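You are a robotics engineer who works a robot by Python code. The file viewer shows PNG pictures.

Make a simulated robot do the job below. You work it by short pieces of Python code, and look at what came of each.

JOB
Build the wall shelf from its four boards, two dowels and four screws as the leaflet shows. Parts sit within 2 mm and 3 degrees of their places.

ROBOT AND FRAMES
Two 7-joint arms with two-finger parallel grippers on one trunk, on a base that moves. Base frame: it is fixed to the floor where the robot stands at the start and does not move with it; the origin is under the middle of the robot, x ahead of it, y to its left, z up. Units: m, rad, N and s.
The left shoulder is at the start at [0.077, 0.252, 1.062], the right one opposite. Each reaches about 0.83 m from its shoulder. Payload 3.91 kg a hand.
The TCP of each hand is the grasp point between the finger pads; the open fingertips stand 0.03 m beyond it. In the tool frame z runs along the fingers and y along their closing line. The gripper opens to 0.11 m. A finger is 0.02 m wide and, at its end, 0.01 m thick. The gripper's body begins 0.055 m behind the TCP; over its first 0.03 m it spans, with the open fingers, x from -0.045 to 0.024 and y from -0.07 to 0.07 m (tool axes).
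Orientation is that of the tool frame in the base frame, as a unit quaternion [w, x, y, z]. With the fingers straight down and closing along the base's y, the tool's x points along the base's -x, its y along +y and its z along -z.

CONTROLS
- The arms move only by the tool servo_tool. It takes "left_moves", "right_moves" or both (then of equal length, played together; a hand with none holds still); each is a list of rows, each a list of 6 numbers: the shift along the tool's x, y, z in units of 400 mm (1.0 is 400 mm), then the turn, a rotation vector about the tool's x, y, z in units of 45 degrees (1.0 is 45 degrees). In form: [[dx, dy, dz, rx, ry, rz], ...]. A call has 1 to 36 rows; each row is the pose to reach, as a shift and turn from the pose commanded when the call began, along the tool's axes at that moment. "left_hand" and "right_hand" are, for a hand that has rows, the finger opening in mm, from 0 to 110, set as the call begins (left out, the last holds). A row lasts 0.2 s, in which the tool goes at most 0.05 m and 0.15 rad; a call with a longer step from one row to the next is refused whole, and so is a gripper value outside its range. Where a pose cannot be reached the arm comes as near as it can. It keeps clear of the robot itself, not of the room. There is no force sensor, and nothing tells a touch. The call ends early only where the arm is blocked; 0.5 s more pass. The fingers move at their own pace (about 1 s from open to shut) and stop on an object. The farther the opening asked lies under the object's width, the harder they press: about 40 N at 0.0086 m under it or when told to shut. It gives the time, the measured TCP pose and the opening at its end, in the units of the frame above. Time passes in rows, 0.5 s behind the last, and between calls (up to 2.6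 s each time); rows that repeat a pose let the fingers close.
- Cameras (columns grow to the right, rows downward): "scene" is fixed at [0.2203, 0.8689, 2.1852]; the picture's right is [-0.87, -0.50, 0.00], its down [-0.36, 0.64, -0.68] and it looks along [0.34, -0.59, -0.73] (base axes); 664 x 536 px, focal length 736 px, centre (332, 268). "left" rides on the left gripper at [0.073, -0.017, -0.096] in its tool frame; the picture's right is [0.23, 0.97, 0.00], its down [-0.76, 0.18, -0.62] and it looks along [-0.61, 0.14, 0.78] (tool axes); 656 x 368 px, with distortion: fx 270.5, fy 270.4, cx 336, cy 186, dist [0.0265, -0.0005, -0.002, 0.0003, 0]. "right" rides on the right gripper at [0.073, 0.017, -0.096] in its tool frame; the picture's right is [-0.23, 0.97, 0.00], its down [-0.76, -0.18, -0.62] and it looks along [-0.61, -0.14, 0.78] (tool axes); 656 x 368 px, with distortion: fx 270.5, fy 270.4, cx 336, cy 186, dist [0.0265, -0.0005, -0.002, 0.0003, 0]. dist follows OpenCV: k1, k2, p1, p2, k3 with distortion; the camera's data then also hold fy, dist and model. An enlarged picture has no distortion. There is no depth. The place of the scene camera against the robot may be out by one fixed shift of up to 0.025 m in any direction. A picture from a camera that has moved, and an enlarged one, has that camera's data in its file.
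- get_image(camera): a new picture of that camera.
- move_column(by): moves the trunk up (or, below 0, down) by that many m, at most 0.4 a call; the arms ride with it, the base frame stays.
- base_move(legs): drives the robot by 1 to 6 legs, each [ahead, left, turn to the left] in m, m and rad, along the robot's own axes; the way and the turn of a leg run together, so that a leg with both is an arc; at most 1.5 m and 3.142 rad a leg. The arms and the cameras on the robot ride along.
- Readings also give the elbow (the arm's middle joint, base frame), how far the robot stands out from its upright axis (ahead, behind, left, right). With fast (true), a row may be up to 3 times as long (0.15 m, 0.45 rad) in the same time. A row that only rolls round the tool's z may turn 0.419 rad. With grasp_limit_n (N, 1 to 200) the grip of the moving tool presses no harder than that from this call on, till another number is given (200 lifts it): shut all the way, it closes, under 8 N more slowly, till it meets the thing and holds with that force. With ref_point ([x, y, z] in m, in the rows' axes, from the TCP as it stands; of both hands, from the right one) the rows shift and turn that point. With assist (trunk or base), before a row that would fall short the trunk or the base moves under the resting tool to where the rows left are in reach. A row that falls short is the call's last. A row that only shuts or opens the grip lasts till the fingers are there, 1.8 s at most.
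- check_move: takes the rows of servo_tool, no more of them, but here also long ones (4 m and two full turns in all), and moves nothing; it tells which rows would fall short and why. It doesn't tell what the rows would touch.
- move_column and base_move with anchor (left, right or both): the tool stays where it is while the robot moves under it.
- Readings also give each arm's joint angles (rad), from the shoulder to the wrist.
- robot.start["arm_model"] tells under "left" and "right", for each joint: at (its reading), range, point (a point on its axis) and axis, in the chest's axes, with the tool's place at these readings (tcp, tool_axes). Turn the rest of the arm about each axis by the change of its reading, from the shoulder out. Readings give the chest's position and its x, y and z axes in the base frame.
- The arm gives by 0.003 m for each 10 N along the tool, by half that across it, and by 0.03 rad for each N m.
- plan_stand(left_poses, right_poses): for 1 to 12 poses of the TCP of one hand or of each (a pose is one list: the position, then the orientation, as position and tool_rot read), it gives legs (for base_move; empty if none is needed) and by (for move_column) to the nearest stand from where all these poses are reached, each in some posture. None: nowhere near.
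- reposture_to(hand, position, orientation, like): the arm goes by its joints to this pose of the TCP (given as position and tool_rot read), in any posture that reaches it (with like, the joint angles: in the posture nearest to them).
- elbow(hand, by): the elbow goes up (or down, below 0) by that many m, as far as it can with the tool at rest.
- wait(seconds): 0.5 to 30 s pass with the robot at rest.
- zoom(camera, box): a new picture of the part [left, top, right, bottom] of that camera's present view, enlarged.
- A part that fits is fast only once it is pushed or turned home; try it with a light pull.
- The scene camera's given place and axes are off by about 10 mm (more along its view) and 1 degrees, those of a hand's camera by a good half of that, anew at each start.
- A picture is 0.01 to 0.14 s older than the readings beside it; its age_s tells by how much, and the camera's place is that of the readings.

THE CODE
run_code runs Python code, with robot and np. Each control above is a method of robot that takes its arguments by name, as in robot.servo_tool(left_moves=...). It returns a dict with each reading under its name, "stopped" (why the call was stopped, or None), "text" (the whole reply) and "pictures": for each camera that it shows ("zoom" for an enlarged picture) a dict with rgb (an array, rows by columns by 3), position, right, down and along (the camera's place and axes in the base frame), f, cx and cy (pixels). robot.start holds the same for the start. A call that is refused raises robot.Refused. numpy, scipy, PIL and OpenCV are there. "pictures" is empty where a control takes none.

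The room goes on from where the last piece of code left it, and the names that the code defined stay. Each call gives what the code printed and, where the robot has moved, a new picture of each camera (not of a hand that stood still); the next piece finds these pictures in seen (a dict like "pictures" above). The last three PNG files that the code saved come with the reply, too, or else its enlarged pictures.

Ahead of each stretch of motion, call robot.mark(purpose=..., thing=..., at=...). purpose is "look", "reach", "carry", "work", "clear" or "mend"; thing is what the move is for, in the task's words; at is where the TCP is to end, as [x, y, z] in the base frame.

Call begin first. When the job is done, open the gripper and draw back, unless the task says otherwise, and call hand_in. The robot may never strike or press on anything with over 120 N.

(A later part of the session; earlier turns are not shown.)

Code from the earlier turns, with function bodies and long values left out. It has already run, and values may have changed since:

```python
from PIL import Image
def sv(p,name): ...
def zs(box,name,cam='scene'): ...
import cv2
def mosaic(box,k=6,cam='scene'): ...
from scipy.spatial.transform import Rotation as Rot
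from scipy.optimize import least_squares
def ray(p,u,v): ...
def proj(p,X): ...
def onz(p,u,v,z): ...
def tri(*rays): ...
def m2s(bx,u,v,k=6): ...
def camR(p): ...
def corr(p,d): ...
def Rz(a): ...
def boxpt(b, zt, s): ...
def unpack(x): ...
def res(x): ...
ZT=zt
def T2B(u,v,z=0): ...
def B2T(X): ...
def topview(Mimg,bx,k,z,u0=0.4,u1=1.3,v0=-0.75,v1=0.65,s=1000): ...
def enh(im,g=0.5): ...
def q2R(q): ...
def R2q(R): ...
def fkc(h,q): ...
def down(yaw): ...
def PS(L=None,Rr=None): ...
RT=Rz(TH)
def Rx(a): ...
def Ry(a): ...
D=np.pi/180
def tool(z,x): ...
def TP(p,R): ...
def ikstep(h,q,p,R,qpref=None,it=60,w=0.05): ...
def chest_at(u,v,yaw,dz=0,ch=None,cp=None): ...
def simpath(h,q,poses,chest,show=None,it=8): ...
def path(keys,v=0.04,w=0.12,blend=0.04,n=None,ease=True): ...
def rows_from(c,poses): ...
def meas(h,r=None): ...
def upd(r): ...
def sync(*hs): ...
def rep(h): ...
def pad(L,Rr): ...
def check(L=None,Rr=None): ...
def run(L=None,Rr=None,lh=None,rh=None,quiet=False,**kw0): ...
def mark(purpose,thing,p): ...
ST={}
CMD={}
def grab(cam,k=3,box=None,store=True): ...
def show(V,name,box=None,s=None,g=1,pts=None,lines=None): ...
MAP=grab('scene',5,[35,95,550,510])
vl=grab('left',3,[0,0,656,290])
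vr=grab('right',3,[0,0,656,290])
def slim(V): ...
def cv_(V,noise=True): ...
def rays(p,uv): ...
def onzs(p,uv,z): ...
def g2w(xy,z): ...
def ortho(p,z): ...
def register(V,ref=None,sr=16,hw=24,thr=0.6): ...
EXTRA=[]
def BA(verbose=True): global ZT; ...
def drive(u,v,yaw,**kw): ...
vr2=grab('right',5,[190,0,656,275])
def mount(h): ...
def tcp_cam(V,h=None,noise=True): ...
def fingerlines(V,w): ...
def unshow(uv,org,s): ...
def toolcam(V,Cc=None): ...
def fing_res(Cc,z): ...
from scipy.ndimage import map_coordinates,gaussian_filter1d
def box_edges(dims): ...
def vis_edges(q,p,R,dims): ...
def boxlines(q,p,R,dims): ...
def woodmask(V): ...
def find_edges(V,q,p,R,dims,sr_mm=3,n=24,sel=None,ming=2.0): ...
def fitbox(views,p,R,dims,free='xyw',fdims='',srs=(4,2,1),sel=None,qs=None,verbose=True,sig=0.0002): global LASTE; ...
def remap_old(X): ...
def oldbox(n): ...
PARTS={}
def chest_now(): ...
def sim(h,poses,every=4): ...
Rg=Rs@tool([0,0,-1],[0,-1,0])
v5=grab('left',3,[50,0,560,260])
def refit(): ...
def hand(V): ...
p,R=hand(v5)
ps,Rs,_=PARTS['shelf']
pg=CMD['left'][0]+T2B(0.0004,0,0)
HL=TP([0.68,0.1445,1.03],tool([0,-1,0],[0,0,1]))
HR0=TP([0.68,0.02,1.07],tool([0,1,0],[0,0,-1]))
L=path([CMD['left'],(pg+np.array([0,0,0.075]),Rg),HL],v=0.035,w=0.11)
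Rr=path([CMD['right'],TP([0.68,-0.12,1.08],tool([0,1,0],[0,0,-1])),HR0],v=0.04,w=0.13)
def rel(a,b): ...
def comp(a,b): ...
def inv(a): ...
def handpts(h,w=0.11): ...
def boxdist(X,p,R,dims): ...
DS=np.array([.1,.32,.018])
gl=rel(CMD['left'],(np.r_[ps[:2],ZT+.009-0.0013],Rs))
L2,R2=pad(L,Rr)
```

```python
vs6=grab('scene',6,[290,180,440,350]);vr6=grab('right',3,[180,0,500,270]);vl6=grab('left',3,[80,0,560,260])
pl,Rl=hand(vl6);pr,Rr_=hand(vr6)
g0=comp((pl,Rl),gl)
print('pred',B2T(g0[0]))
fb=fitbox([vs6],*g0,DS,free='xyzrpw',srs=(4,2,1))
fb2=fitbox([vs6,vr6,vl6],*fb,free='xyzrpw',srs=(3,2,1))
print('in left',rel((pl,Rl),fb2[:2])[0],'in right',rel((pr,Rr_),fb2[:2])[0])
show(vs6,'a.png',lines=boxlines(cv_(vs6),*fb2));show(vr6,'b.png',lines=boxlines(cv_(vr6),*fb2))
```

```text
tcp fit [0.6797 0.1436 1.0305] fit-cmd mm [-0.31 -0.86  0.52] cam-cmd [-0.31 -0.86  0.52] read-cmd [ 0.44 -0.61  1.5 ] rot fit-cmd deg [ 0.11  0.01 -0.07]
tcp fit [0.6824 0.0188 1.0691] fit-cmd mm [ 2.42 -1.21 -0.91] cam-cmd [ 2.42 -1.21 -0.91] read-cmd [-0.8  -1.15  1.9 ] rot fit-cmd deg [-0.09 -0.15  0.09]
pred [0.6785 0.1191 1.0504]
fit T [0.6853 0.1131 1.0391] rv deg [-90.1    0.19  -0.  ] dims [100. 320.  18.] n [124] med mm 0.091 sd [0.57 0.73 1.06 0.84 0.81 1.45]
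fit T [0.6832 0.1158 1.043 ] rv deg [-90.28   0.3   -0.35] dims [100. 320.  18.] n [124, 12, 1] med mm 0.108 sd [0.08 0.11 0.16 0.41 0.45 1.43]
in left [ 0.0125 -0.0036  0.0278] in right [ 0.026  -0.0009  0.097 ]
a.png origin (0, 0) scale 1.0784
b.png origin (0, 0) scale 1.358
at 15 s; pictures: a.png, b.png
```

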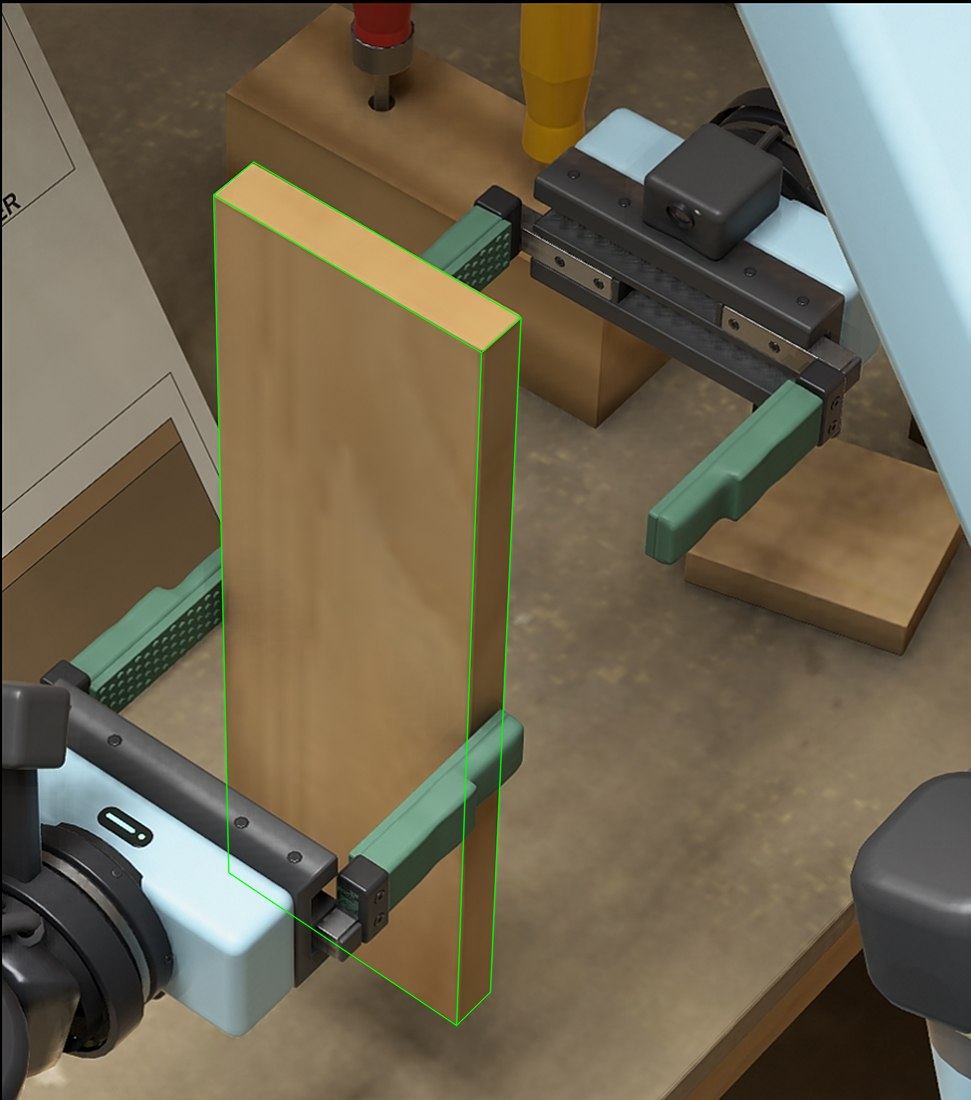

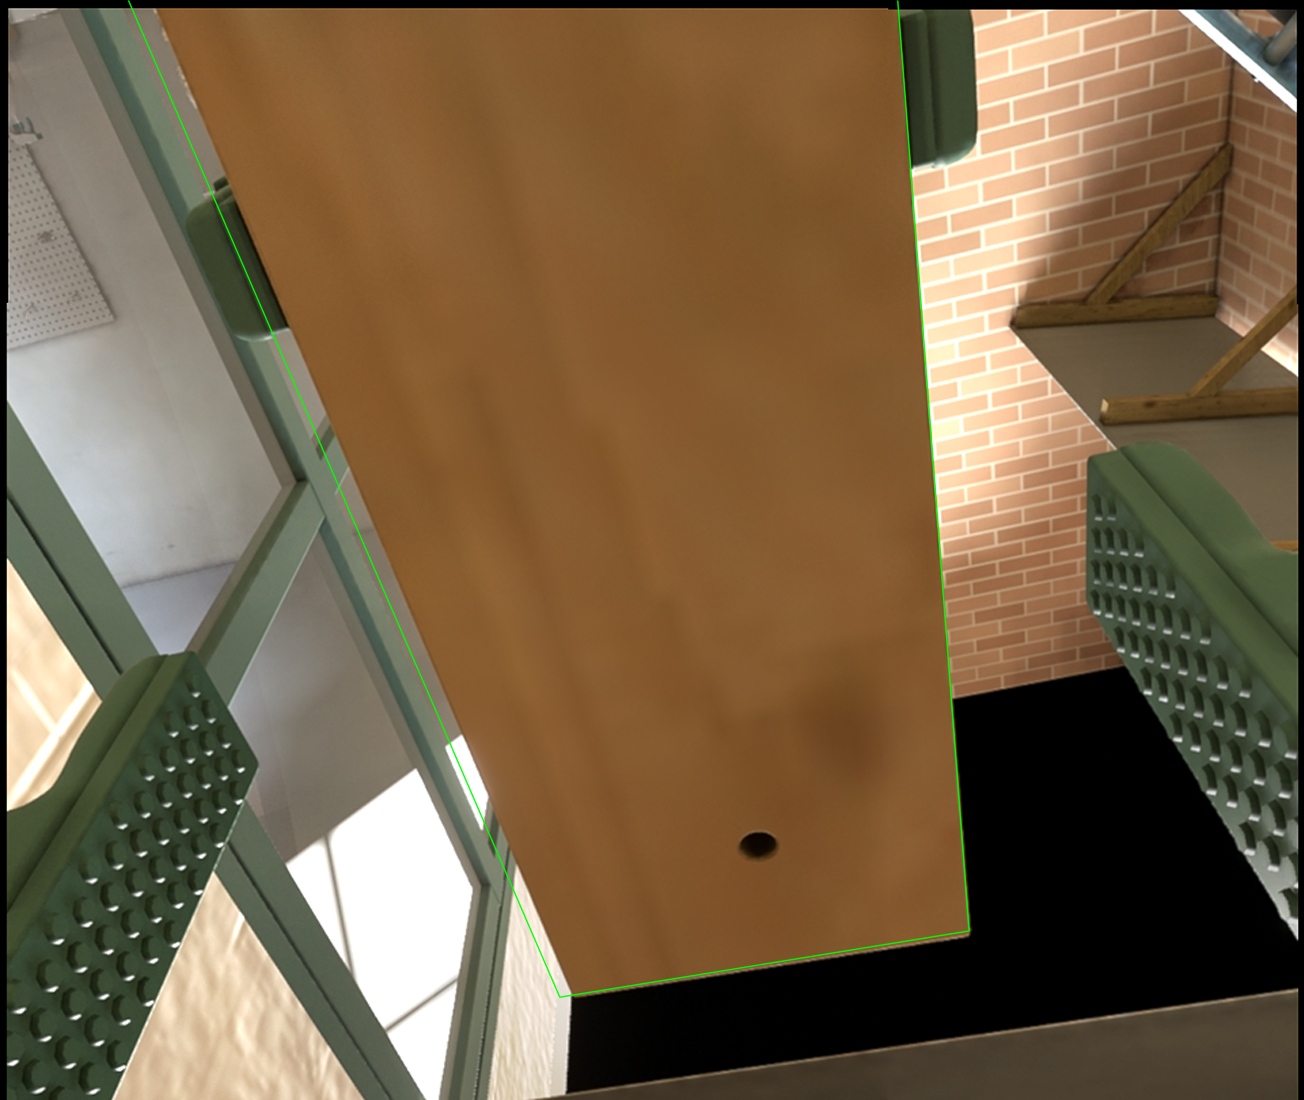

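```python
lib5=r'''
def fingermask(V):
    if 'fm' not in V:
        m=np.zeros(V['rgb'].shape[:2],np.uint8)
        if V['cam']!='scene':
            q=toolcam(V);w=V['width']/2
            for s in(1,-1):
                P=[(x,s*(w+t),z) for x in(-.011,.011) for t,z in((-.0008,.031),(.011,.031),(-.0008,-.05),(.02,-.0),(.022,-.05))]
                cv2.fillConvexPoly(m,cv2.convexHull(proj(q,np.array(P)).astype(np.int32)),1)
            P=[(x,y,z) for x in(-.045,.0255) for y in(-.07,.07) for z in(-.054,-.07)]
            cv2.fillConvexPoly(m,cv2.convexHull(proj(q,np.array(P)).astype(np.int32)),1)
        m|=cv2.dilate((V['rgb'].sum(2)==0).astype(np.uint8)*np.uint8(V['cam']!='x'),np.ones((9,9),np.uint8))*0
        V['fm']=m==0
    return V['fm']
def find_edges(V,q,p,R,dims,sr_mm=3,n=24,sel=None,ming=2.0,rb=0.0):
    h=np.array(dims)/2;im=V['rgb'];wm=fingermask(V);H,W=im.shape[:2];out=[];c=R.T@(q['position']-p)
    for a,b,n1,n2,v in vis_edges(q,p,R,dims):
        if sel and not sel(a,b,n1,n2,v): continue
        L=np.linalg.norm((b-a)*h);m=n if L>0.03 else 5
        if all(v): mv=(n1+n2)/np.sqrt(2)
        else:
            dv=c-a*h;c1,c2=dv@n1,dv@n2;mv=(abs(c2)*n1+abs(c1)*n2)/np.hypot(c1,c2)
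        off=rb*(mv-n1-n2)
        for t in np.linspace(0,1,m+2)[1:-1] if L>0.03 else np.linspace(.25,.75,m):
            s=a+(b-a)*t;X=p+R@(s*h+off);z=(X-q['position'])@q['along']
            if z<0.03: continue
            u0=proj(q,X)[0];d=proj(q,X+R@(b-a)*1e-4)[0]-u0
            if np.linalg.norm(d)<1e-9: continue
            d/=np.linalg.norm(d);nn=np.array([-d[1],d[0]]);sr=max(3,sr_mm*1e-3*q['f']/z)
            ss=np.arange(-sr-3,sr+3,0.5);G=u0+ss[:,None,None]*nn+np.arange(-4,5,2)[None,:,None]*d
            if G[...,0].min()<15 or G[...,1].min()<15 or G[...,0].max()>W-16 or G[...,1].max()>H-16: continue
            pr=cv2.remap(im,G[...,0].astype(np.float32),G[...,1].astype(np.float32),cv2.INTER_LINEAR).astype(float).mean(1)
            g=np.linalg.norm(gaussian_filter1d(pr,2.0,axis=0,order=1),axis=1)*2
            i=6+np.argmax(g[6:-6])
            if g[i]<ming or g[i]<g[i-1] or g[i]<g[i+1]: continue
            e=ss[i]+.25*(g[i-1]-g[i+1])/(g[i-1]+g[i+1]-2*g[i]-1e-9);u=u0+e*nn
            if not wm[int(u[1]),int(u[0])]: continue
            out.append((s,u,nn,z/q['f'],off,(tuple(a),tuple(b))))
    return out
def fitbox(views,p,R,dims,free='xyw',fdims='',srs=(4,2,1),sel=None,qs=None,verbose=True,sig=0.0002,rb=0.001,F=None,pri=(0.02,0.05)):
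    """free: x y z (table axes), r p w (turns about u, v, z); fdims: 0 1 2"""
    F=RT if F is None else F
    p=np.array(p,float);dims=np.array(dims,float);qs=qs or [cv_(V) for V in views];ks=list(free)+list(fdims)
    pw=np.array([pri[1] if k in 'rpw' else pri[0] for k in ks]);p0,R0,d0=p,R,dims
    def app(x):
        d=dict(zip(ks,x));dd=d0+np.array([d.get(k,0) for k in '012'])
        return p0+F@np.array([d.get(k,0) for k in 'xyz']),Rot.from_rotvec(F@np.array([d.get(k,0) for k in 'rpw'])).as_matrix()@R0,dd
    x=np.zeros(len(ks))
    for sr in srs:
        E=[find_edges(V,q,p,R,dims,sr,sel=sel,rb=rb) for V,q in zip(views,qs)]
        A=[(q,)+tuple(np.array([e[i] for e in es]) for i in range(5)) for q,es in zip(qs,E) if es]
        def rs(x):
            p2,R2,dd=app(x)
            return np.concatenate([((proj(q,p2+(s*dd/2+of)@R2.T)-u)*nn).sum(1)*sc/sig for q,s,u,nn,sc,of in A]+[x/pw])
        s=least_squares(rs,x,loss='cauchy' if sr<3 else 'soft_l1',f_scale=max(1,sr/1.5),x_scale=1e-3);x=s.x;p,R,dims=app(x)
    if verbose:
        r=s.fun[:-len(s.x)]*sig*1e3
        print('fit',np.round(F.T@p,5),'rv deg',np.round(Rot.from_matrix(F.T@R).as_rotvec()/D,2),'dims',np.round(dims*1e3,2),'n',[len(e) for e in E],'med mm',round(float(np.median(np.abs(r))),3),'moved',np.round(x*1e3,2),'sd',np.round(np.sqrt(np.diag(np.linalg.pinv(s.jac.T@s.jac)))*1e3,2))
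    global LASTE;LASTE=E
    return p,R,dims
def hole(V,uv,rad,dbg=None,frac=0.5):
    """centre of a dark hole near uv (pixels), by an ellipse on its rim"""
    im=V['rgb'].astype(np.float32)[...,0];c=np.array(uv,float)
    x0,y0=int(c[0]-2*rad),int(c[1]-2*rad);sub=cv2.GaussianBlur(im[y0:y0+int(4*rad),x0:x0+int(4*rad)],(0,0),max(1,rad/4))
    j,i=np.unravel_index(sub.argmin(),sub.shape);c=np.array([x0+i,y0+j],float)
    for it in range(3):
        P=[]
        for a in np.linspace(0,2*np.pi,48,endpoint=False):
            d=np.array([np.cos(a),np.sin(a)]);ss=np.arange(0,rad*2.2,0.25);G=c+ss[:,None]*d
            pr=map_coordinates(im,[G[:,1],G[:,0]],order=1);bg=np.median(pr[-8:]);lo=pr.min()
            k=np.nonzero(pr<bg-(bg-lo)*(1-frac))[0]
            if len(k) and k[-1]<len(ss)-1: P.append(c+ss[k[-1]]*d)
        P=np.array(P,np.float32);el=cv2.fitEllipse(P);c=np.array(el[0])
    if dbg: show(V,dbg,box=[c[0]-4*rad,c[1]-3*rad,c[0]+4*rad,c[1]+3*rad],s=500/(8*rad),pts=list(P)+[c],g=0.7)
    return c,el[1]
def onplane(q,uv,p,n):
    o,d=ray(q,*uv);return o+d*((p-o)@n)/(d@n)
'''
exec(lib5)
for rb in (0,0.001,0.0015): 
    print(rb);fitbox([MAP,vl,vr,vr2],*PARTS['shelf'],free='xyzw',fdims='012',rb=rb);fitbox([MAP,vr,vr2],*PARTS['br1'],free='xyzw',fdims='012',rb=rb)
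gr0=rel(CMD['right'],comp(CMD['left'],gl));print('pred in right',gr0[0])
fr=fitbox([vr6],*gr0,DS,free='xyzrpw',qs=[toolcam(vr6)],F=np.eye(3),srs=(4,2,1),rb=0.0013,pri=(0.003,0.004))
fl=fitbox([vl6],*gl,DS,free='yzw',qs=[toolcam(vl6)],F=np.eye(3),srs=(4,2,1),rb=0.0013,pri=(0.003,0.004))
c,ax=hole(vr6,unshow((757,846),(0,0),1.358),14,'b.png',frac=0.7)
X=onplane(toolcam(vr6),c,fr[0]-fr[1][:,2]*0.009,fr[1][:,2]);print('hole in shelf',fr[1].T@(X-fr[0]),ax)
show(vr6,'a.png',lines=boxlines(toolcam(vr6),*fr))
```

```text
0
fit [0.6884 0.1196 0.8086] rv deg [ 0.    0.   -0.19] dims [ 99.42 318.79  16.8 ] n [119, 136, 55, 39] med mm 0.083 moved [-0.07  0.03  0.12  0.07  0.05  0.05 -0.16] sd [0.03 0.03 0.06 0.21 0.05 0.05 0.1 ]
fit [ 0.7011 -0.1954  0.8085] rv deg [ 0.    0.   14.24] dims [89.68 79.55 17.16] n [128, 54, 158] med mm 0.064 moved [-0.48  0.4   1.24  1.14 -0.1  -0.09  0.06] sd [0.03 0.03 0.07 0.6  0.05 0.05 0.12]
0.001
fit [0.6884 0.1196 0.8086] rv deg [ 0.    0.   -0.19] dims [ 99.97 319.39  17.24] n [118, 137, 55, 39] med mm 0.076 moved [-0.09  0.03  0.19  0.09  0.6   0.65  0.28] sd [0.03 0.03 0.06 0.21 0.05 0.05 0.09]
fit [ 0.7011 -0.1955  0.8088] rv deg [ 0.    0.   14.25] dims [90.17 79.97 17.27] n [129, 53, 157] med mm 0.067 moved [-0.52  0.31  1.55  1.2   0.39  0.33  0.16] sd [0.03 0.03 0.09 0.61 0.05 0.05 0.14]
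0.0015
fit [0.6884 0.1196 0.8087] rv deg [ 0.    0.   -0.19] dims [100.24 319.67  17.47] n [119, 137, 55, 39] med mm 0.074 moved [-0.1   0.04  0.22  0.07  0.87  0.93  0.51] sd [0.03 0.03 0.06 0.21 0.05 0.05 0.09]
fit [ 0.7011 -0.1955  0.809 ] rv deg [ 0.    0.   14.25] dims [90.44 80.18 17.22] n [129, 53, 157] med mm 0.066 moved [-0.55  0.26  1.77  1.19  0.66  0.54  0.11] sd [0.03 0.03 0.09 0.62 0.05 0.05 0.15]
pred in right [0.02   0.0012 0.1   ]
fit [0.019  0.     0.1015] rv deg [ -0.07  -0.07 -90.  ] dims [100. 320.  18.] n [53] med mm 0.025 moved [-1.07 -1.13  1.49 -1.5  -0.   -0.97] sd [0.32 0.07 0.21 1.9  2.28 0.8 ]
fit [ 0.02   -0.0004  0.0237] rv deg [ 127.2  -127.36   -0.  ] dims [100. 320.  18.] n [11] med mm 0.058 moved [-1.53 -0.82 -0.27] sd [0.12 0.2  2.02]
b.png origin (502, 580) scale 4.4643
hole in shelf [-0.005  -0.1182 -0.009 ] (20.294849395751953, 28.433481216430664)
a.png origin (0, 0) scale 1.358
at 15 s; pictures: b.png, a.png
```

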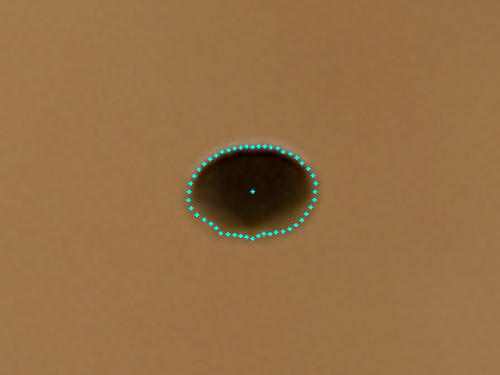

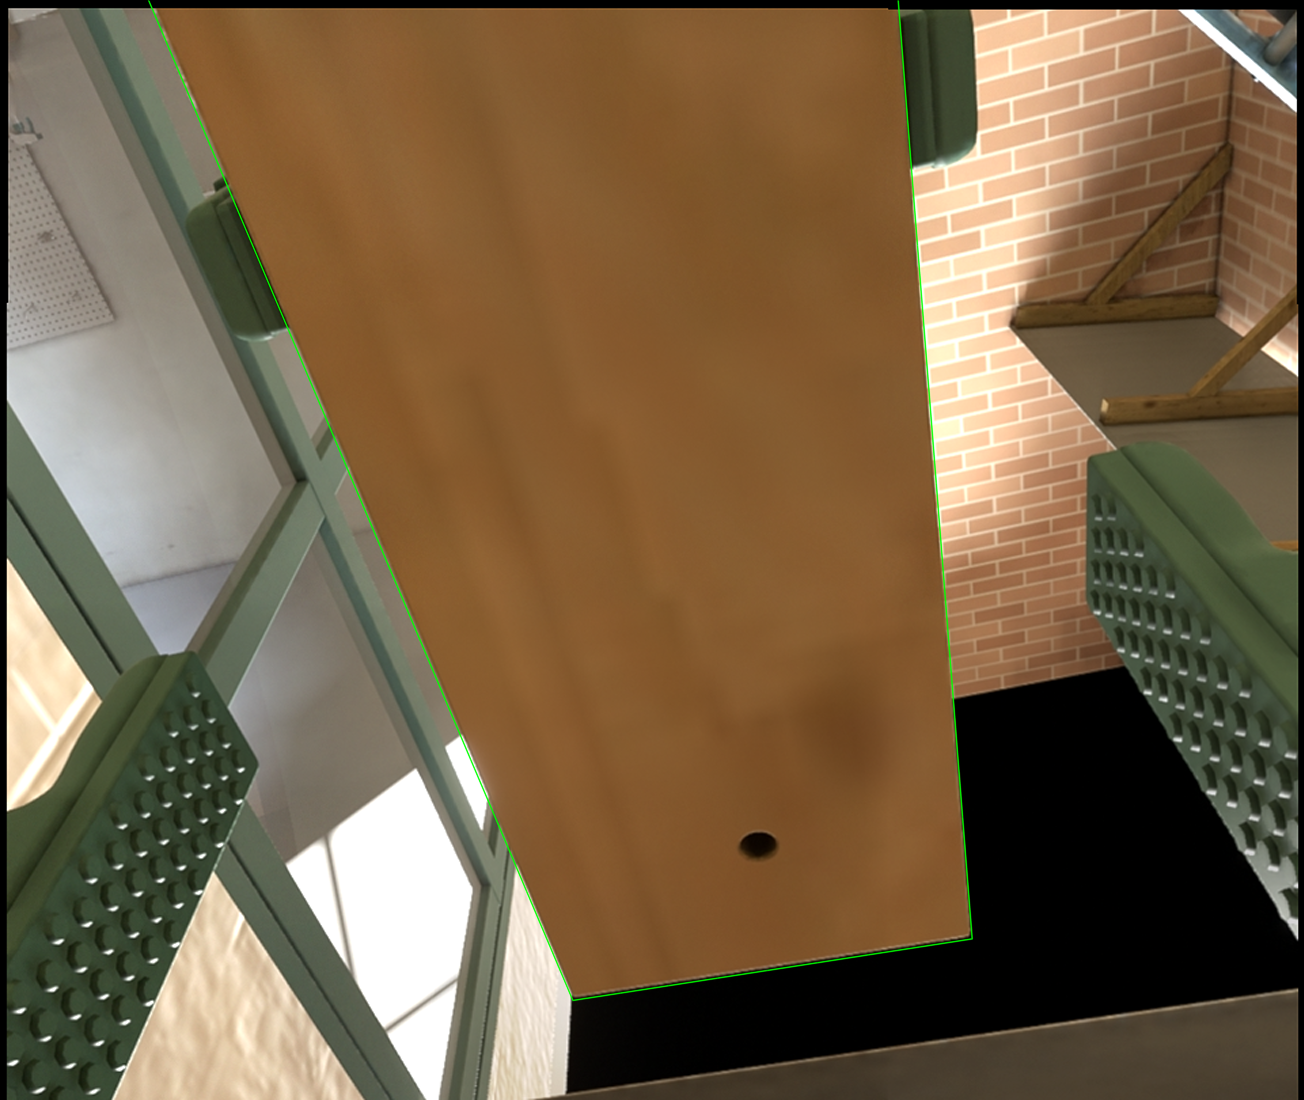

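```python
def lin(h,d,R=None,tool_=False,**kw):
    p,R0=CMD[h];return path([(p,R0),(p+(R0@np.array(d) if tool_ else RT@np.array(d)),R0 if R is None else R)],**kw)
Rr=lin('right',[0,0,0.077],tool_=True,v=0.03)
mark('reach','shelf board',Rr[-1][0]);run(None,Rr)
r=run(None,[CMD['right']],rh=89)
assert 0.096<ST['right_width']<0.103
mark('clear','shelf board',CMD['left'][0]);run([CMD['left']],lh=110)
gr=(fr[0]-np.array([0,0,0.077]),fr[1])
```

```text
right T [0.6799 0.0968 1.0712] err mm [-0.1 -0.2  1.2] deg [-0.    0.    0.16] w 0.11 q [0.941, 0.648, -0.836, 1.878, 2.203, -0.728, -1.189] elb [ 0.469 -0.313  1.017]
right T [0.6804 0.0967 1.0712] err mm [ 0.4 -0.3  1.2] deg [-0.05 -0.06 -0.01] w 0.0995 q [0.941, 0.648, -0.834, 1.876, 2.203, -0.728, -1.189] elb [ 0.469 -0.313  1.017]
left T [0.6806 0.144  1.0319] err mm [ 0.6 -0.5  1.9] deg [ 0.1   0.12 -0.07] w 0.1098 q [0.904, 0.614, -0.878, 1.799, -0.894, 0.738, -1.323] elb [0.461 0.548 1.   ]
at 18 s; pictures: scene, right, left
```

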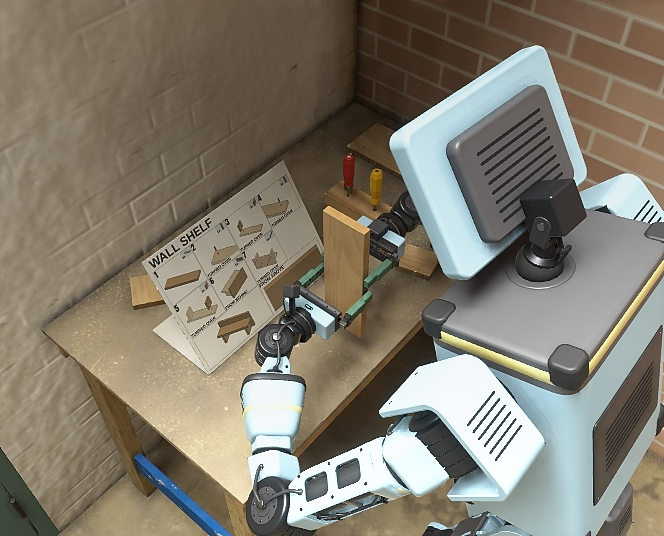

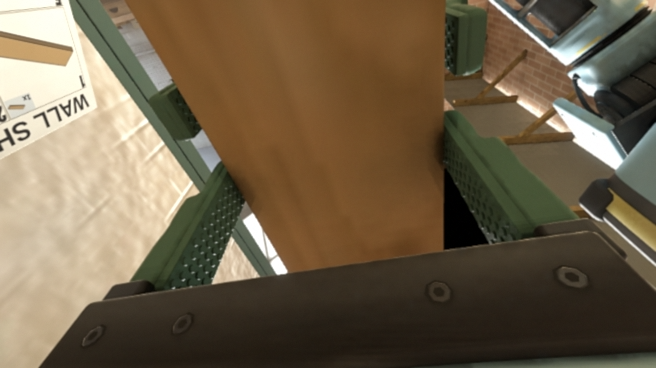

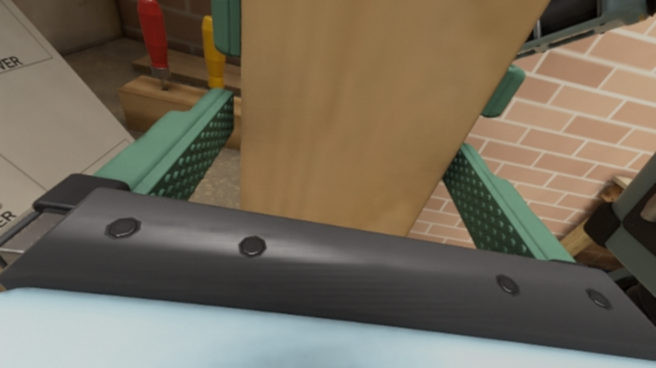

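```python
RD=tool([0,0,-1],[0,-1,0])
WL=TP([0.68,0.40,0.93],tool([0,-1,0],[0,0,1]))
L=path([CMD['left'],TP([0.68,0.24,1.03],tool([0,-1,0],[0,0,1])),WL],v=0.04)
tgt=TP([0.70,0.119,0.8308],RD)
Rr=[CMD['right']]*2+path([CMD['right'],TP([0.70,0.119,0.90],RD)],v=0.035,w=0.115)[:-1]
Rr=[CMD['right']]*2+path([CMD['right'],TP([0.70,0.119,0.895],RD),TP([0.70,0.119,0.845],RD)],v=0.03,w=0.115,blend=0.03)+path([TP([0.70,0.119,0.845],RD),tgt],v=0.008,ease=False)
L2,R2=pad(L,Rr)
print([round(float(boxdist(a[0]+handpts('left')@a[1].T,*comp(b,gr),DS)),3) for a,b in zip(L2,R2)])
def corners(p,R,d): return p+(np.array([(i,j,k) for i in(-1,1) for j in(-1,1) for k in(-1,1)])*np.array(d)/2)@R.T
print([round(float(corners(*comp(b,gr),DS)[:,2].min()-ZT),3) for b in R2])
sim('left',L);sim('right',Rr);print(check(L,Rr))
```

```text
[0.005, 0.02, 0.055, 0.089, 0.119, 0.147, 0.172, 0.193, 0.2, 0.185, 0.162, 0.141, 0.124, 0.113, 0.11, 0.111, 0.115, 0.126, 0.138, 0.142, 0.147, 0.152]
[0.091, 0.091, 0.087, 0.077, 0.064, 0.053, 0.045, 0.039, 0.035, 0.033, 0.032, 0.034, 0.037, 0.041, 0.046, 0.053, 0.058, 0.04, 0.019, 0.012, 0.005, -0.002]
   left 0 [ 0.89  0.63 -0.86  1.81 -0.88  0.75 -1.34] 0.0 elb [0.46 0.55 1.  ] wr [0.68 0.34 1.03]
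   left 4 [ 0.72  0.82 -0.65  1.72 -0.69  1.03 -1.53] 0.0 elb [0.4  0.61 1.01] wr [0.68 0.47 1.01]
   left 8 [ 0.65  0.87 -0.58  1.37 -0.59  1.37 -1.79] 0.0 elb [0.38 0.62 1.02] wr [0.68 0.58 0.93]
   left 9 [ 0.65  0.87 -0.59  1.34 -0.58  1.4  -1.81] 0.0 elb [0.39 0.62 1.02] wr [0.68 0.59 0.93]
   right 0 [ 0.87  0.59 -0.73  1.88  2.1  -0.8  -1.12] 0.0 elb [ 0.46 -0.3   0.99] wr [ 0.68 -0.09  1.07]
   right 4 [ 0.85  0.52 -0.65  1.89  1.76 -0.99 -0.88] 0.0 elb [ 0.46 -0.28  0.98] wr [ 0.68 -0.09  1.09]
   right 8 [ 1.08  0.54 -0.9   1.87  1.47 -1.14 -0.6 ] 0.0 elb [ 0.51 -0.28  1.03] wr [ 0.69 -0.04  1.11]
   right 12 [ 1.34  0.45 -1.24  1.77  1.31 -1.3  -0.38] 0.0 elb [ 0.56 -0.25  1.08] wr [0.69 0.03 1.12]
   right 16 [ 1.55  0.24 -1.58  1.55  1.29 -1.45 -0.25] 0.0 elb [ 0.6  -0.18  1.12] wr [0.7  0.11 1.09]
   right 20 [ 1.47  0.19 -1.64  1.43  1.21 -1.38 -0.28] 0.0 elb [ 0.59 -0.16  1.1 ] wr [0.7  0.12 1.03]
   right 21 [ 1.45  0.19 -1.64  1.42  1.2  -1.38 -0.29] 0.0 elb [ 0.59 -0.16  1.09] wr [0.7  0.12 1.02]
every row is in reach
at 18 s; pictures: scene
```

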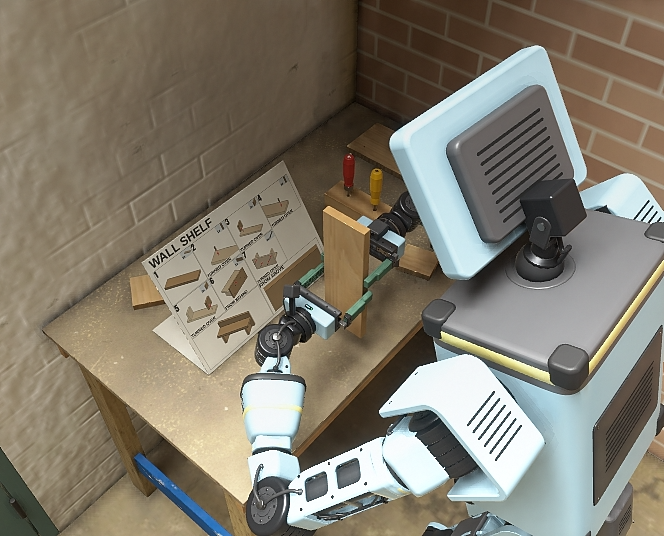

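```python
WL=TP([0.68,0.375,0.92],tool([0,-1,0],[0,0,1]))
L=path([CMD['left'],TP([0.68,0.24,1.03],tool([0,-1,0],[0,0,1])),WL],v=0.04)
mark('carry','shelf board',tgt[0]);r=run(L,Rr)
```

```text
left T [0.6798 0.3739 0.9221] err mm [-0.2 -1.1  2.1] deg [ 0.16  0.19 -0.01] w 0.1098 q [0.651, 0.831, -0.618, 1.365, -0.602, 1.342, -1.805] elb [0.39  0.607 1.012]
right T [0.7006 0.1176 0.8316] err mm [ 0.6 -1.4  0.8] deg [-0.07 -0.09 -0.18] w 0.0995 q [1.503, 0.188, -1.707, 1.421, 1.253, -1.328, -0.269] elb [ 0.595 -0.16   1.107]
at 22 s; pictures: scene, right, left
```

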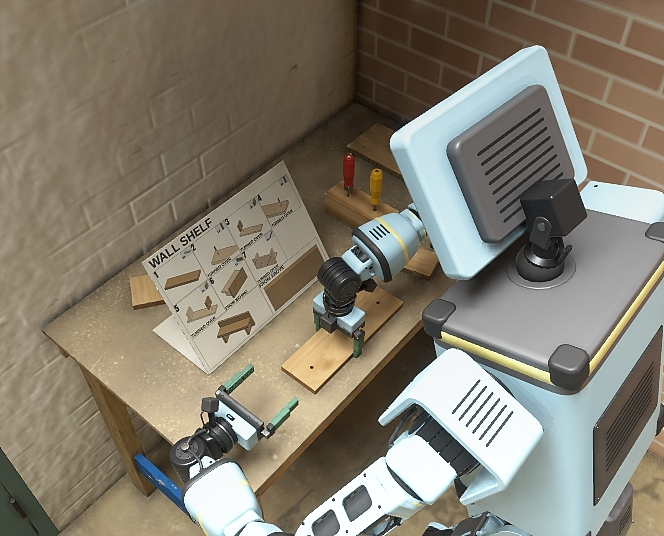

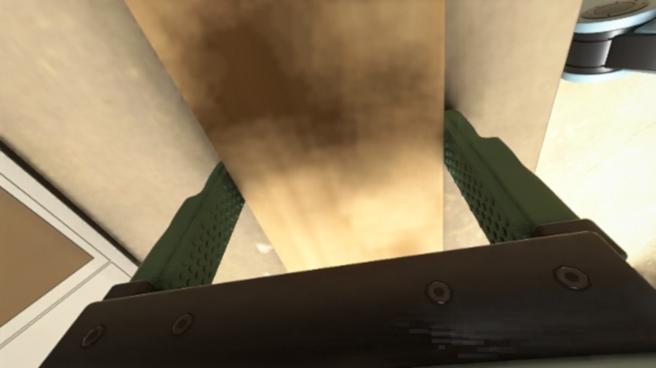

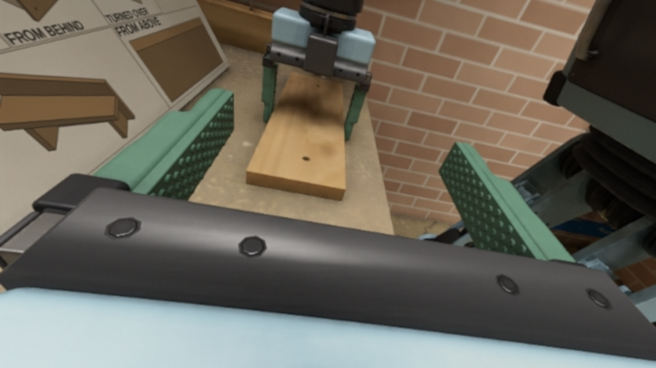

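```python
vs7=grab('scene',6,[200,270,420,450]);vl7=grab('left',5,[170,0,420,250]);vr7=grab('right',3,[100,0,600,280])
register(vl7,sr=16,thr=0.5);register(vr7,sr=16,thr=0.5);BA()
hand(vl7);pr,Rr_=hand(vr7)
g0=comp((pr,Rr_),gr);print(B2T(g0[0]))
fb=fitbox([vs7,vl7],*g0,DS,free='xyzrpw',rb=0.0013);print('bottom above bench',fb[0][2]-.009-ZT)
show(vs7,'a.png',lines=boxlines(cv_(vs7),*fb));show(vl7,'b.png',lines=boxlines(cv_(vl7),*fb))
```

```text
view 10 left ref 0 matches 39 inl 29 rms mm 0.102 mean shift mm [-5.1557  1.062 ]
view 11 few matches 4
scene [  3.41  10.2   20.52 -15.41  -5.71  -0.65] +- [0.96 0.5  1.83 0.2  0.64 0.62]
left [-4.61  6.22  6.01  0.37 -5.82 -3.3 ] +- [0.59 0.34 0.75 0.77 0.84 0.98]
right [ 2.77 -1.46  5.36  9.13 -7.93  3.07] +- [0.65 0.54 0.87 0.92 1.01 1.05]
ZT 0.79996 +- 0.00055 rms 0.55
  v 1 left tcp noise mm [-0.41  0.3   0.23] mrad [-0.5 -0.3  0.2]
  v 2 right tcp noise mm [-0.37  0.57 -0.11] mrad [-0.1  0.2 -0.3]
  v 3 left tcp noise mm [ 0.14 -0.32  0.15] mrad [0.7 0.8 1. ]
  v 4 right tcp noise mm [ 0.56 -0.2   0.21] mrad [0.1 0.  0. ]
  v 10 left tcp noise mm [ 0.11 -0.32 -0.45] mrad [ 0.6 -1.2  0.3]
tcp fit [0.6791 0.374  0.9216] fit-cmd mm [-0.87 -1.    1.62] cam-cmd [-0.97 -0.67  2.07] read-cmd [-0.22 -1.07  2.1 ] rot fit-cmd deg [ 0.13  0.04 -0.09]
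tcp fit [0.7    0.116  0.8315] fit-cmd mm [ 0.01 -2.98  0.7 ] cam-cmd [ 0.01 -2.98  0.7 ] read-cmd [ 0.6  -1.36  0.8 ] rot fit-cmd deg [ 0.07 -0.07 -0.2 ]
[0.6999 0.0971 0.807 ]
fit [0.6997 0.0963 0.8086] rv deg [179.91  -0.32   0.  ] dims [100. 320.  18.] n [145, 129] med mm 0.159 moved [-0.24 -0.77  1.68 -2.63 -0.39  0.02] sd [0.05 0.09 0.06 0.29 1.16 0.45]
bottom above bench -0.00032317101616363697
a.png origin (0, 0) scale 1.0185
b.png origin (0, 0) scale 0.88
at 22 s; pictures: a.png, b.png
```

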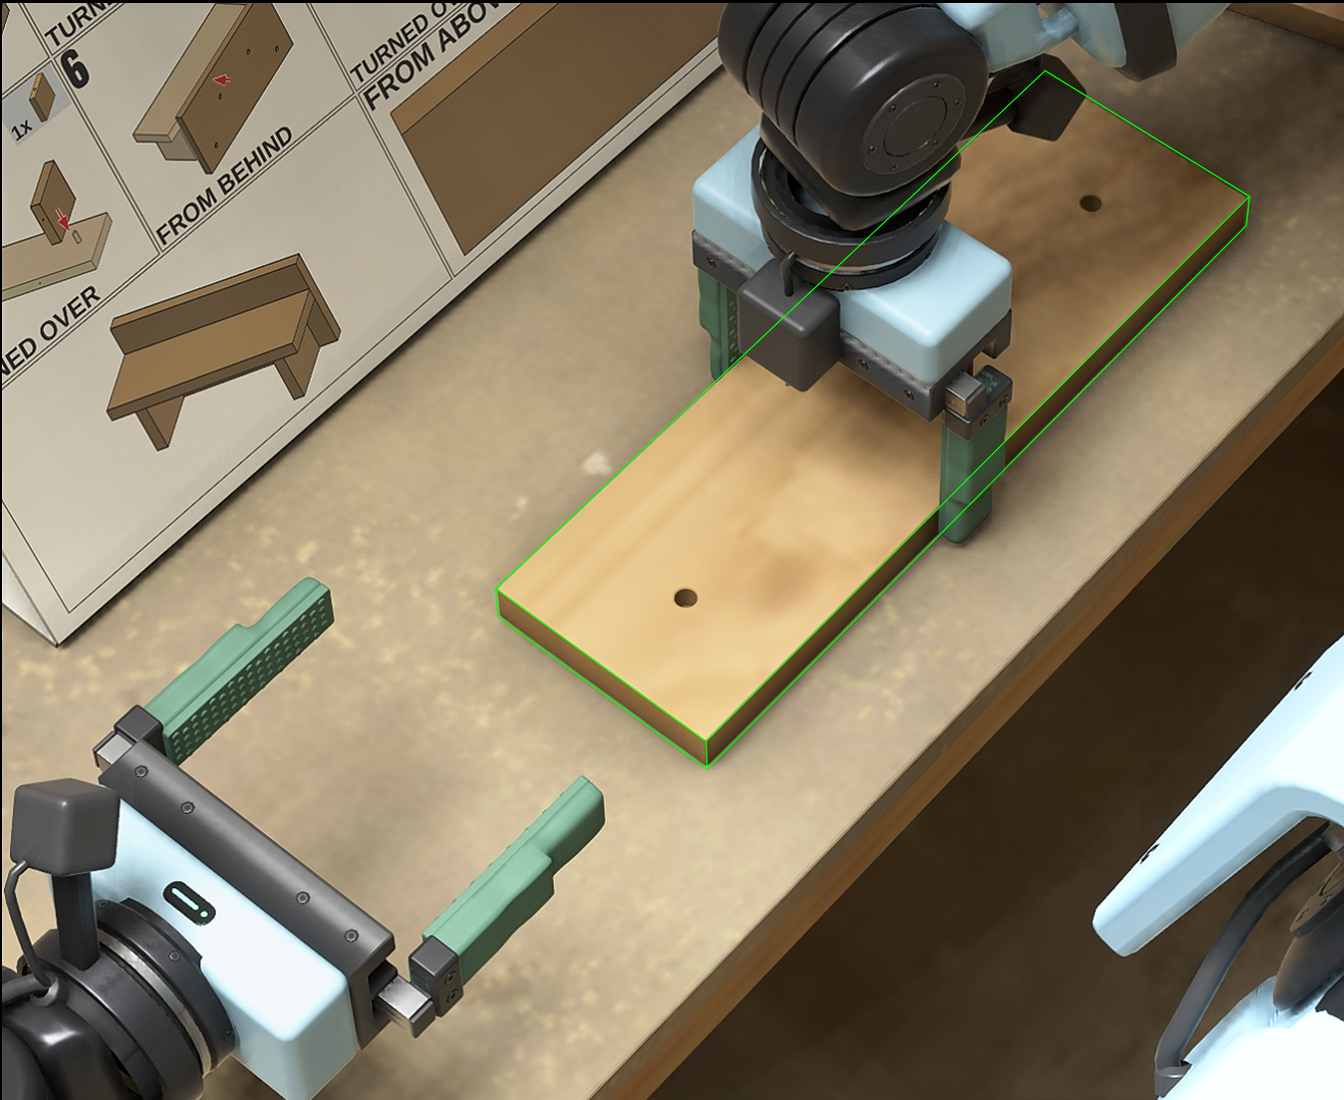

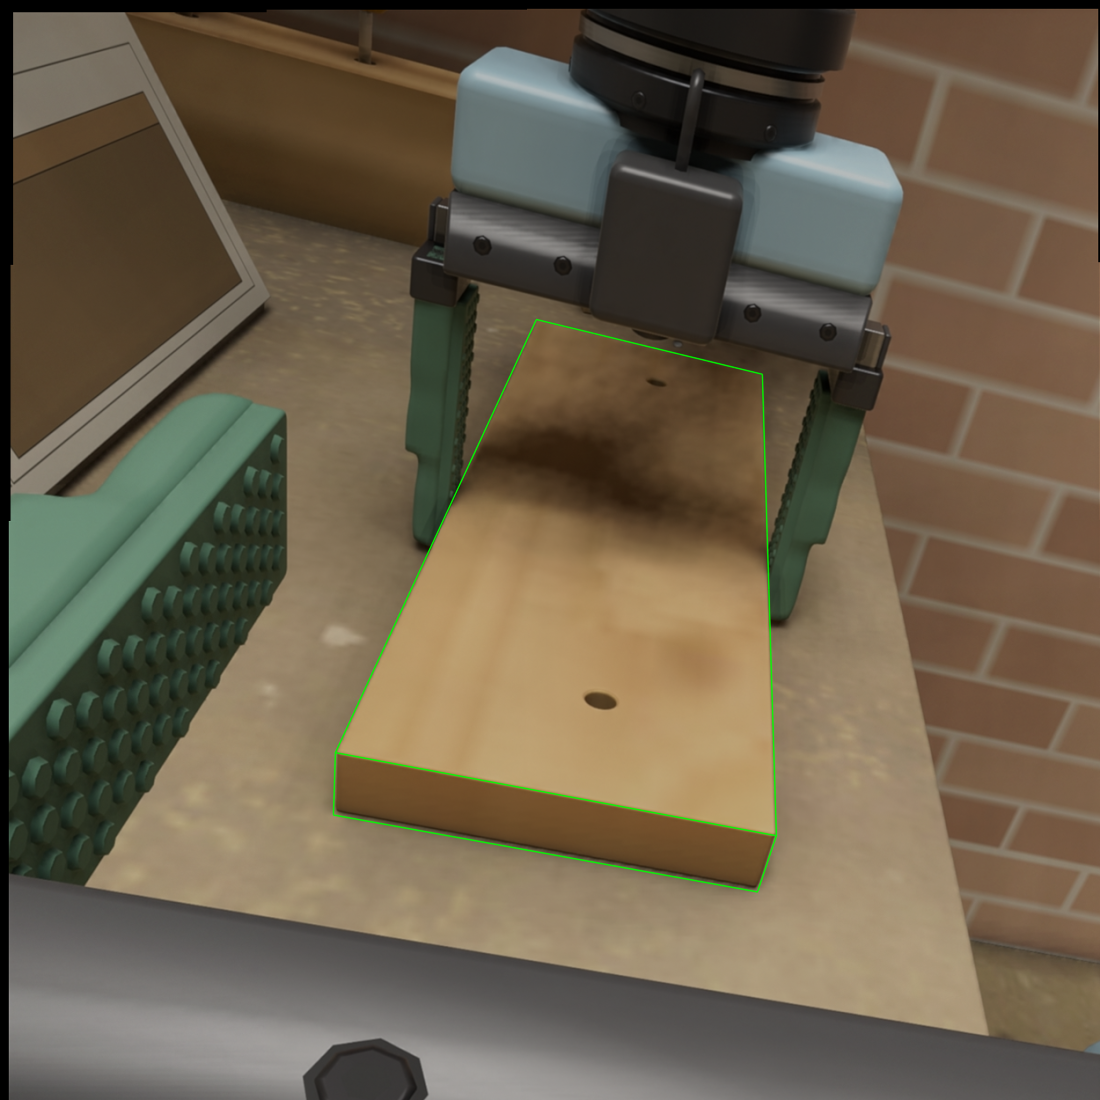

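```python
PARTS['back']=fitbox([MAP,vr,vr2],*PARTS['back'],free='xyzw',fdims='012',rb=0)
PARTS['br1']=fitbox([MAP,vr,vr2],*PARTS['br1'],free='xyzw',fdims='012',rb=0.001)
PARTS['rack']=fitbox([MAP,vr,vr2],*PARTS['rack'],free='xyzw',fdims='012',rb=0)
PARTS['blk']=fitbox([MAP,vr,vr2],*PARTS['blk'],free='xyzw',fdims='012',rb=0)
def crop(V,X,half,size=330,pts=None,lines=None,g=0.8,q=None):
    q=q or cv_(V);c=proj(q,X)[0];z=(X-q['position'])@q['along'];r=half*q['f']/z;s=size/(2*r)
    Mx=np.array([[s,0,size/2-c[0]*s],[0,s,size/2-c[1]*s]])
    im=enh(cv2.warpAffine(V['rgb'],Mx,(size,size),flags=cv2.INTER_CUBIC),g)
    f=lambda P:tuple(int(round(a*16)) for a in Mx@np.r_[proj(q,P)[0],1])
    for P in (pts if pts is not None else []): cv2.circle(im,f(P),20,(0,255,255),-1,cv2.LINE_AA,4)
    for a,b in (lines or []): cv2.line(im,f(a),f(b),(0,255,0),1,cv2.LINE_AA,4)
    return im,(lambda uv:(np.array(uv,float)-Mx[:,2])/s)
def sheet(ims,name,cols):
    ims=list(ims)
    while len(ims)%cols: ims.append(np.zeros_like(ims[0]))
    Image.fromarray(np.vstack([np.hstack(ims[i:i+cols]) for i in range(0,len(ims),cols)])).save(name)
pk,Rk,dk=PARTS['rack']
slots=[pk+Rk@np.array([0,v,dk[2]/2]) for v in (-0.1125,-0.0675,-0.0225,0.0225,0.0675,0.1125)]
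ims=[];UN={}
for V in (MAP,vr,vr2):
    for i in (0,1,2,5):
        im,un=crop(V,slots[i]+np.array([0,0,0.01]),0.022,pts=[slots[i],slots[i]+np.array([0,0,0.02])]);ims.append(im);UN[V['id'],i]=un
sheet(ims,'a.png',4)
```

```text
fit [ 0.9586 -0.4979  0.8089] rv deg [ 0.    0.   -0.38] dims [319.57 144.98  17.79] n [155, 83, 133] med mm 0.034 moved [-0.92  0.71  1.61 -0.82 -0.38 -0.17 -0.02] sd [0.04 0.03 0.05 0.2  0.05 0.04 0.05]
fit [ 0.7012 -0.1953  0.8092] rv deg [ 0.    0.   14.14] dims [90.16 79.96 17.26] n [128, 54, 157] med mm 0.068 moved [-0.4   0.48  1.88 -0.75  0.38  0.32  0.15] sd [0.03 0.03 0.09 0.61 0.05 0.05 0.14]
fit [ 0.6931 -0.398   0.8115] rv deg [ 0.    0.   -0.28] dims [ 35.93 269.62  22.63] n [158, 126, 130] med mm 0.032 moved [-0.52  0.8   1.59 -0.86 -0.04 -0.32 -0.03] sd [0.02 0.02 0.04 0.2  0.04 0.04 0.06]
fit [ 0.9046 -0.223   0.8348] rv deg [0.   0.   0.41] dims [189.68  69.87  69.81] n [212, 115, 119] med mm 0.033 moved [-0.6   0.41  1.55 -0.91 -0.22 -0.11 -0.08] sd [0.03 0.02 0.04 0.22 0.05 0.04 0.05]
at 22 s; pictures: a.png
```

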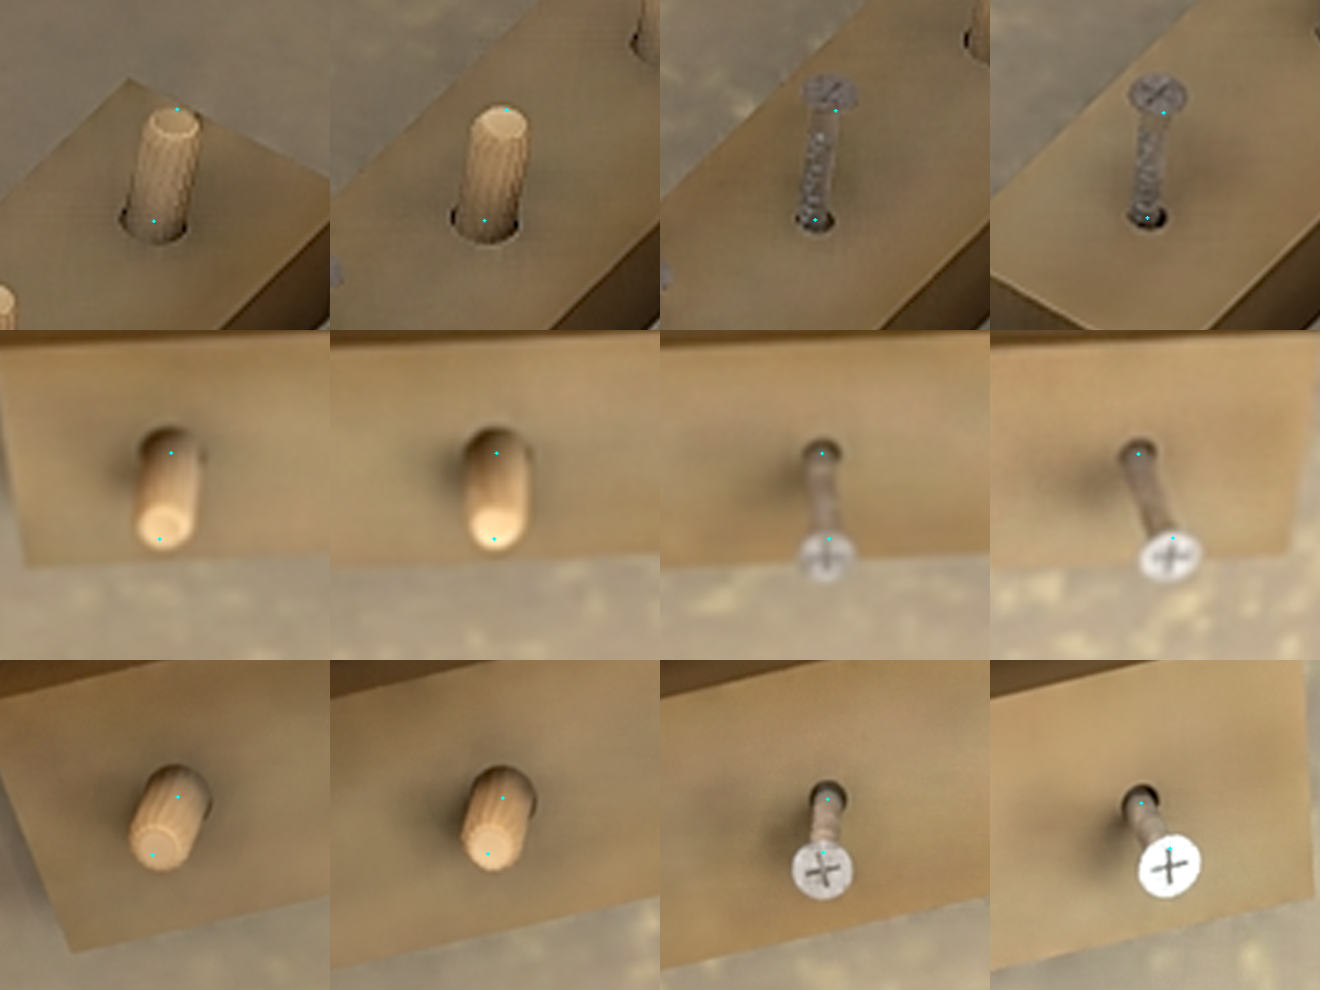

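```python
def tri_c(i,uvs): return tri(*[ray(cv_(V),*UN[V['id'],i](uv)) for V,uv in zip((MAP,vr,vr2),uvs)])
d0,e0=tri_c(0,[(175,122),(162,193),(155,187)]);d1,e1=tri_c(1,[(174,123),(165,194),(161,186)])
s2,e2=tri_c(2,[(168,94),(167,226),(162,210)]);s5,e5=tri_c(5,[(168,95),(180,226),(179,205)])
for X,e,i in((d0,e0,0),(d1,e1,1),(s2,e2,2),(s5,e5,5)): print(B2T(X),e,B2T(X-slots[i])*1e3)
RF=tool([0,0,-1],[-1,0,0])
mark('clear','shelf board',CMD['right'][0]+np.array([0,0,0.06]))
run(None,[CMD['right']]*2+lin('right',[0,0,0.055],v=0.035),rh=110)
hv=(d1+np.array([0,0,0.045]),RT@RF)
Rr=path([CMD['right'],TP([0.69,0.0,0.92],Rz(-20*D)@RD),(hv[0]+T2B(0,0.03,0.035),hv[1]),hv],v=0.045,w=0.14,blend=0.05)
o=sim('right',Rr);t=check(None,Rr);print(t)
assert 'every row' in t
mark('reach','dowel',hv[0]);r=run(None,Rr,rh=30)
```

```text
[ 0.6923 -0.5105  0.8403] [0.0002, 0.0004, 0.0002] [-0.2553  0.0579 17.5396]
[ 0.6926 -0.4654  0.8403] [0.0002, 0.0003, 0.0002] [-0.1801  0.1417 17.5289]
[ 0.6946 -0.4209  0.8445] [0.0, 0.0001, 0.0001] [ 1.6729 -0.3939 21.6784]
[ 0.6951 -0.2861  0.8447] [0.0001, 0.0001, 0.0] [ 1.4866 -0.5742 21.9374]
right T [0.7003 0.1178 0.8878] err mm [ 0.3 -1.2  2. ] deg [-0.07 -0.09 -0.18] w 0.1102 q [1.59, 0.215, -1.665, 1.518, 1.319, -1.408, -0.227] elb [ 0.602 -0.168  1.133]
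   right 0 [ 1.59  0.24 -1.66  1.54  1.32 -1.41 -0.21] 0.0 elb [ 0.6  -0.18  1.13] wr [0.7  0.11 1.08]
   right 4 [ 1.63  0.7  -1.63  1.86  1.35 -1.43  0.1 ] 0.0 elb [ 0.55 -0.32  1.16] wr [ 0.69 -0.05  1.11]
   right 8 [ 1.55  1.09 -1.53  1.84  1.38 -1.39  0.17] 0.0 elb [ 0.45 -0.41  1.17] wr [ 0.69 -0.22  1.11]
   right 12 [ 1.45  1.29 -1.4   1.54  1.47 -1.35  0.14] 0.0 elb [ 0.39 -0.44  1.18] wr [ 0.69 -0.39  1.11]
   right 15 [ 1.34  1.26 -1.33  1.27  1.5  -1.28  0.  ] 0.0 elb [ 0.4  -0.44  1.16] wr [ 0.69 -0.47  1.08]
every row is in reach
right T [ 0.6929 -0.4638  0.8882] err mm [0.4 1.5 2.9] deg [ 0.33  0.14 -0.19] w 0.0307 q [1.485, 1.269, -1.538, 1.278, 1.564, -1.241, 0.012] elb [ 0.4   -0.439  1.182]
at 28 s; pictures: scene, right, left
```

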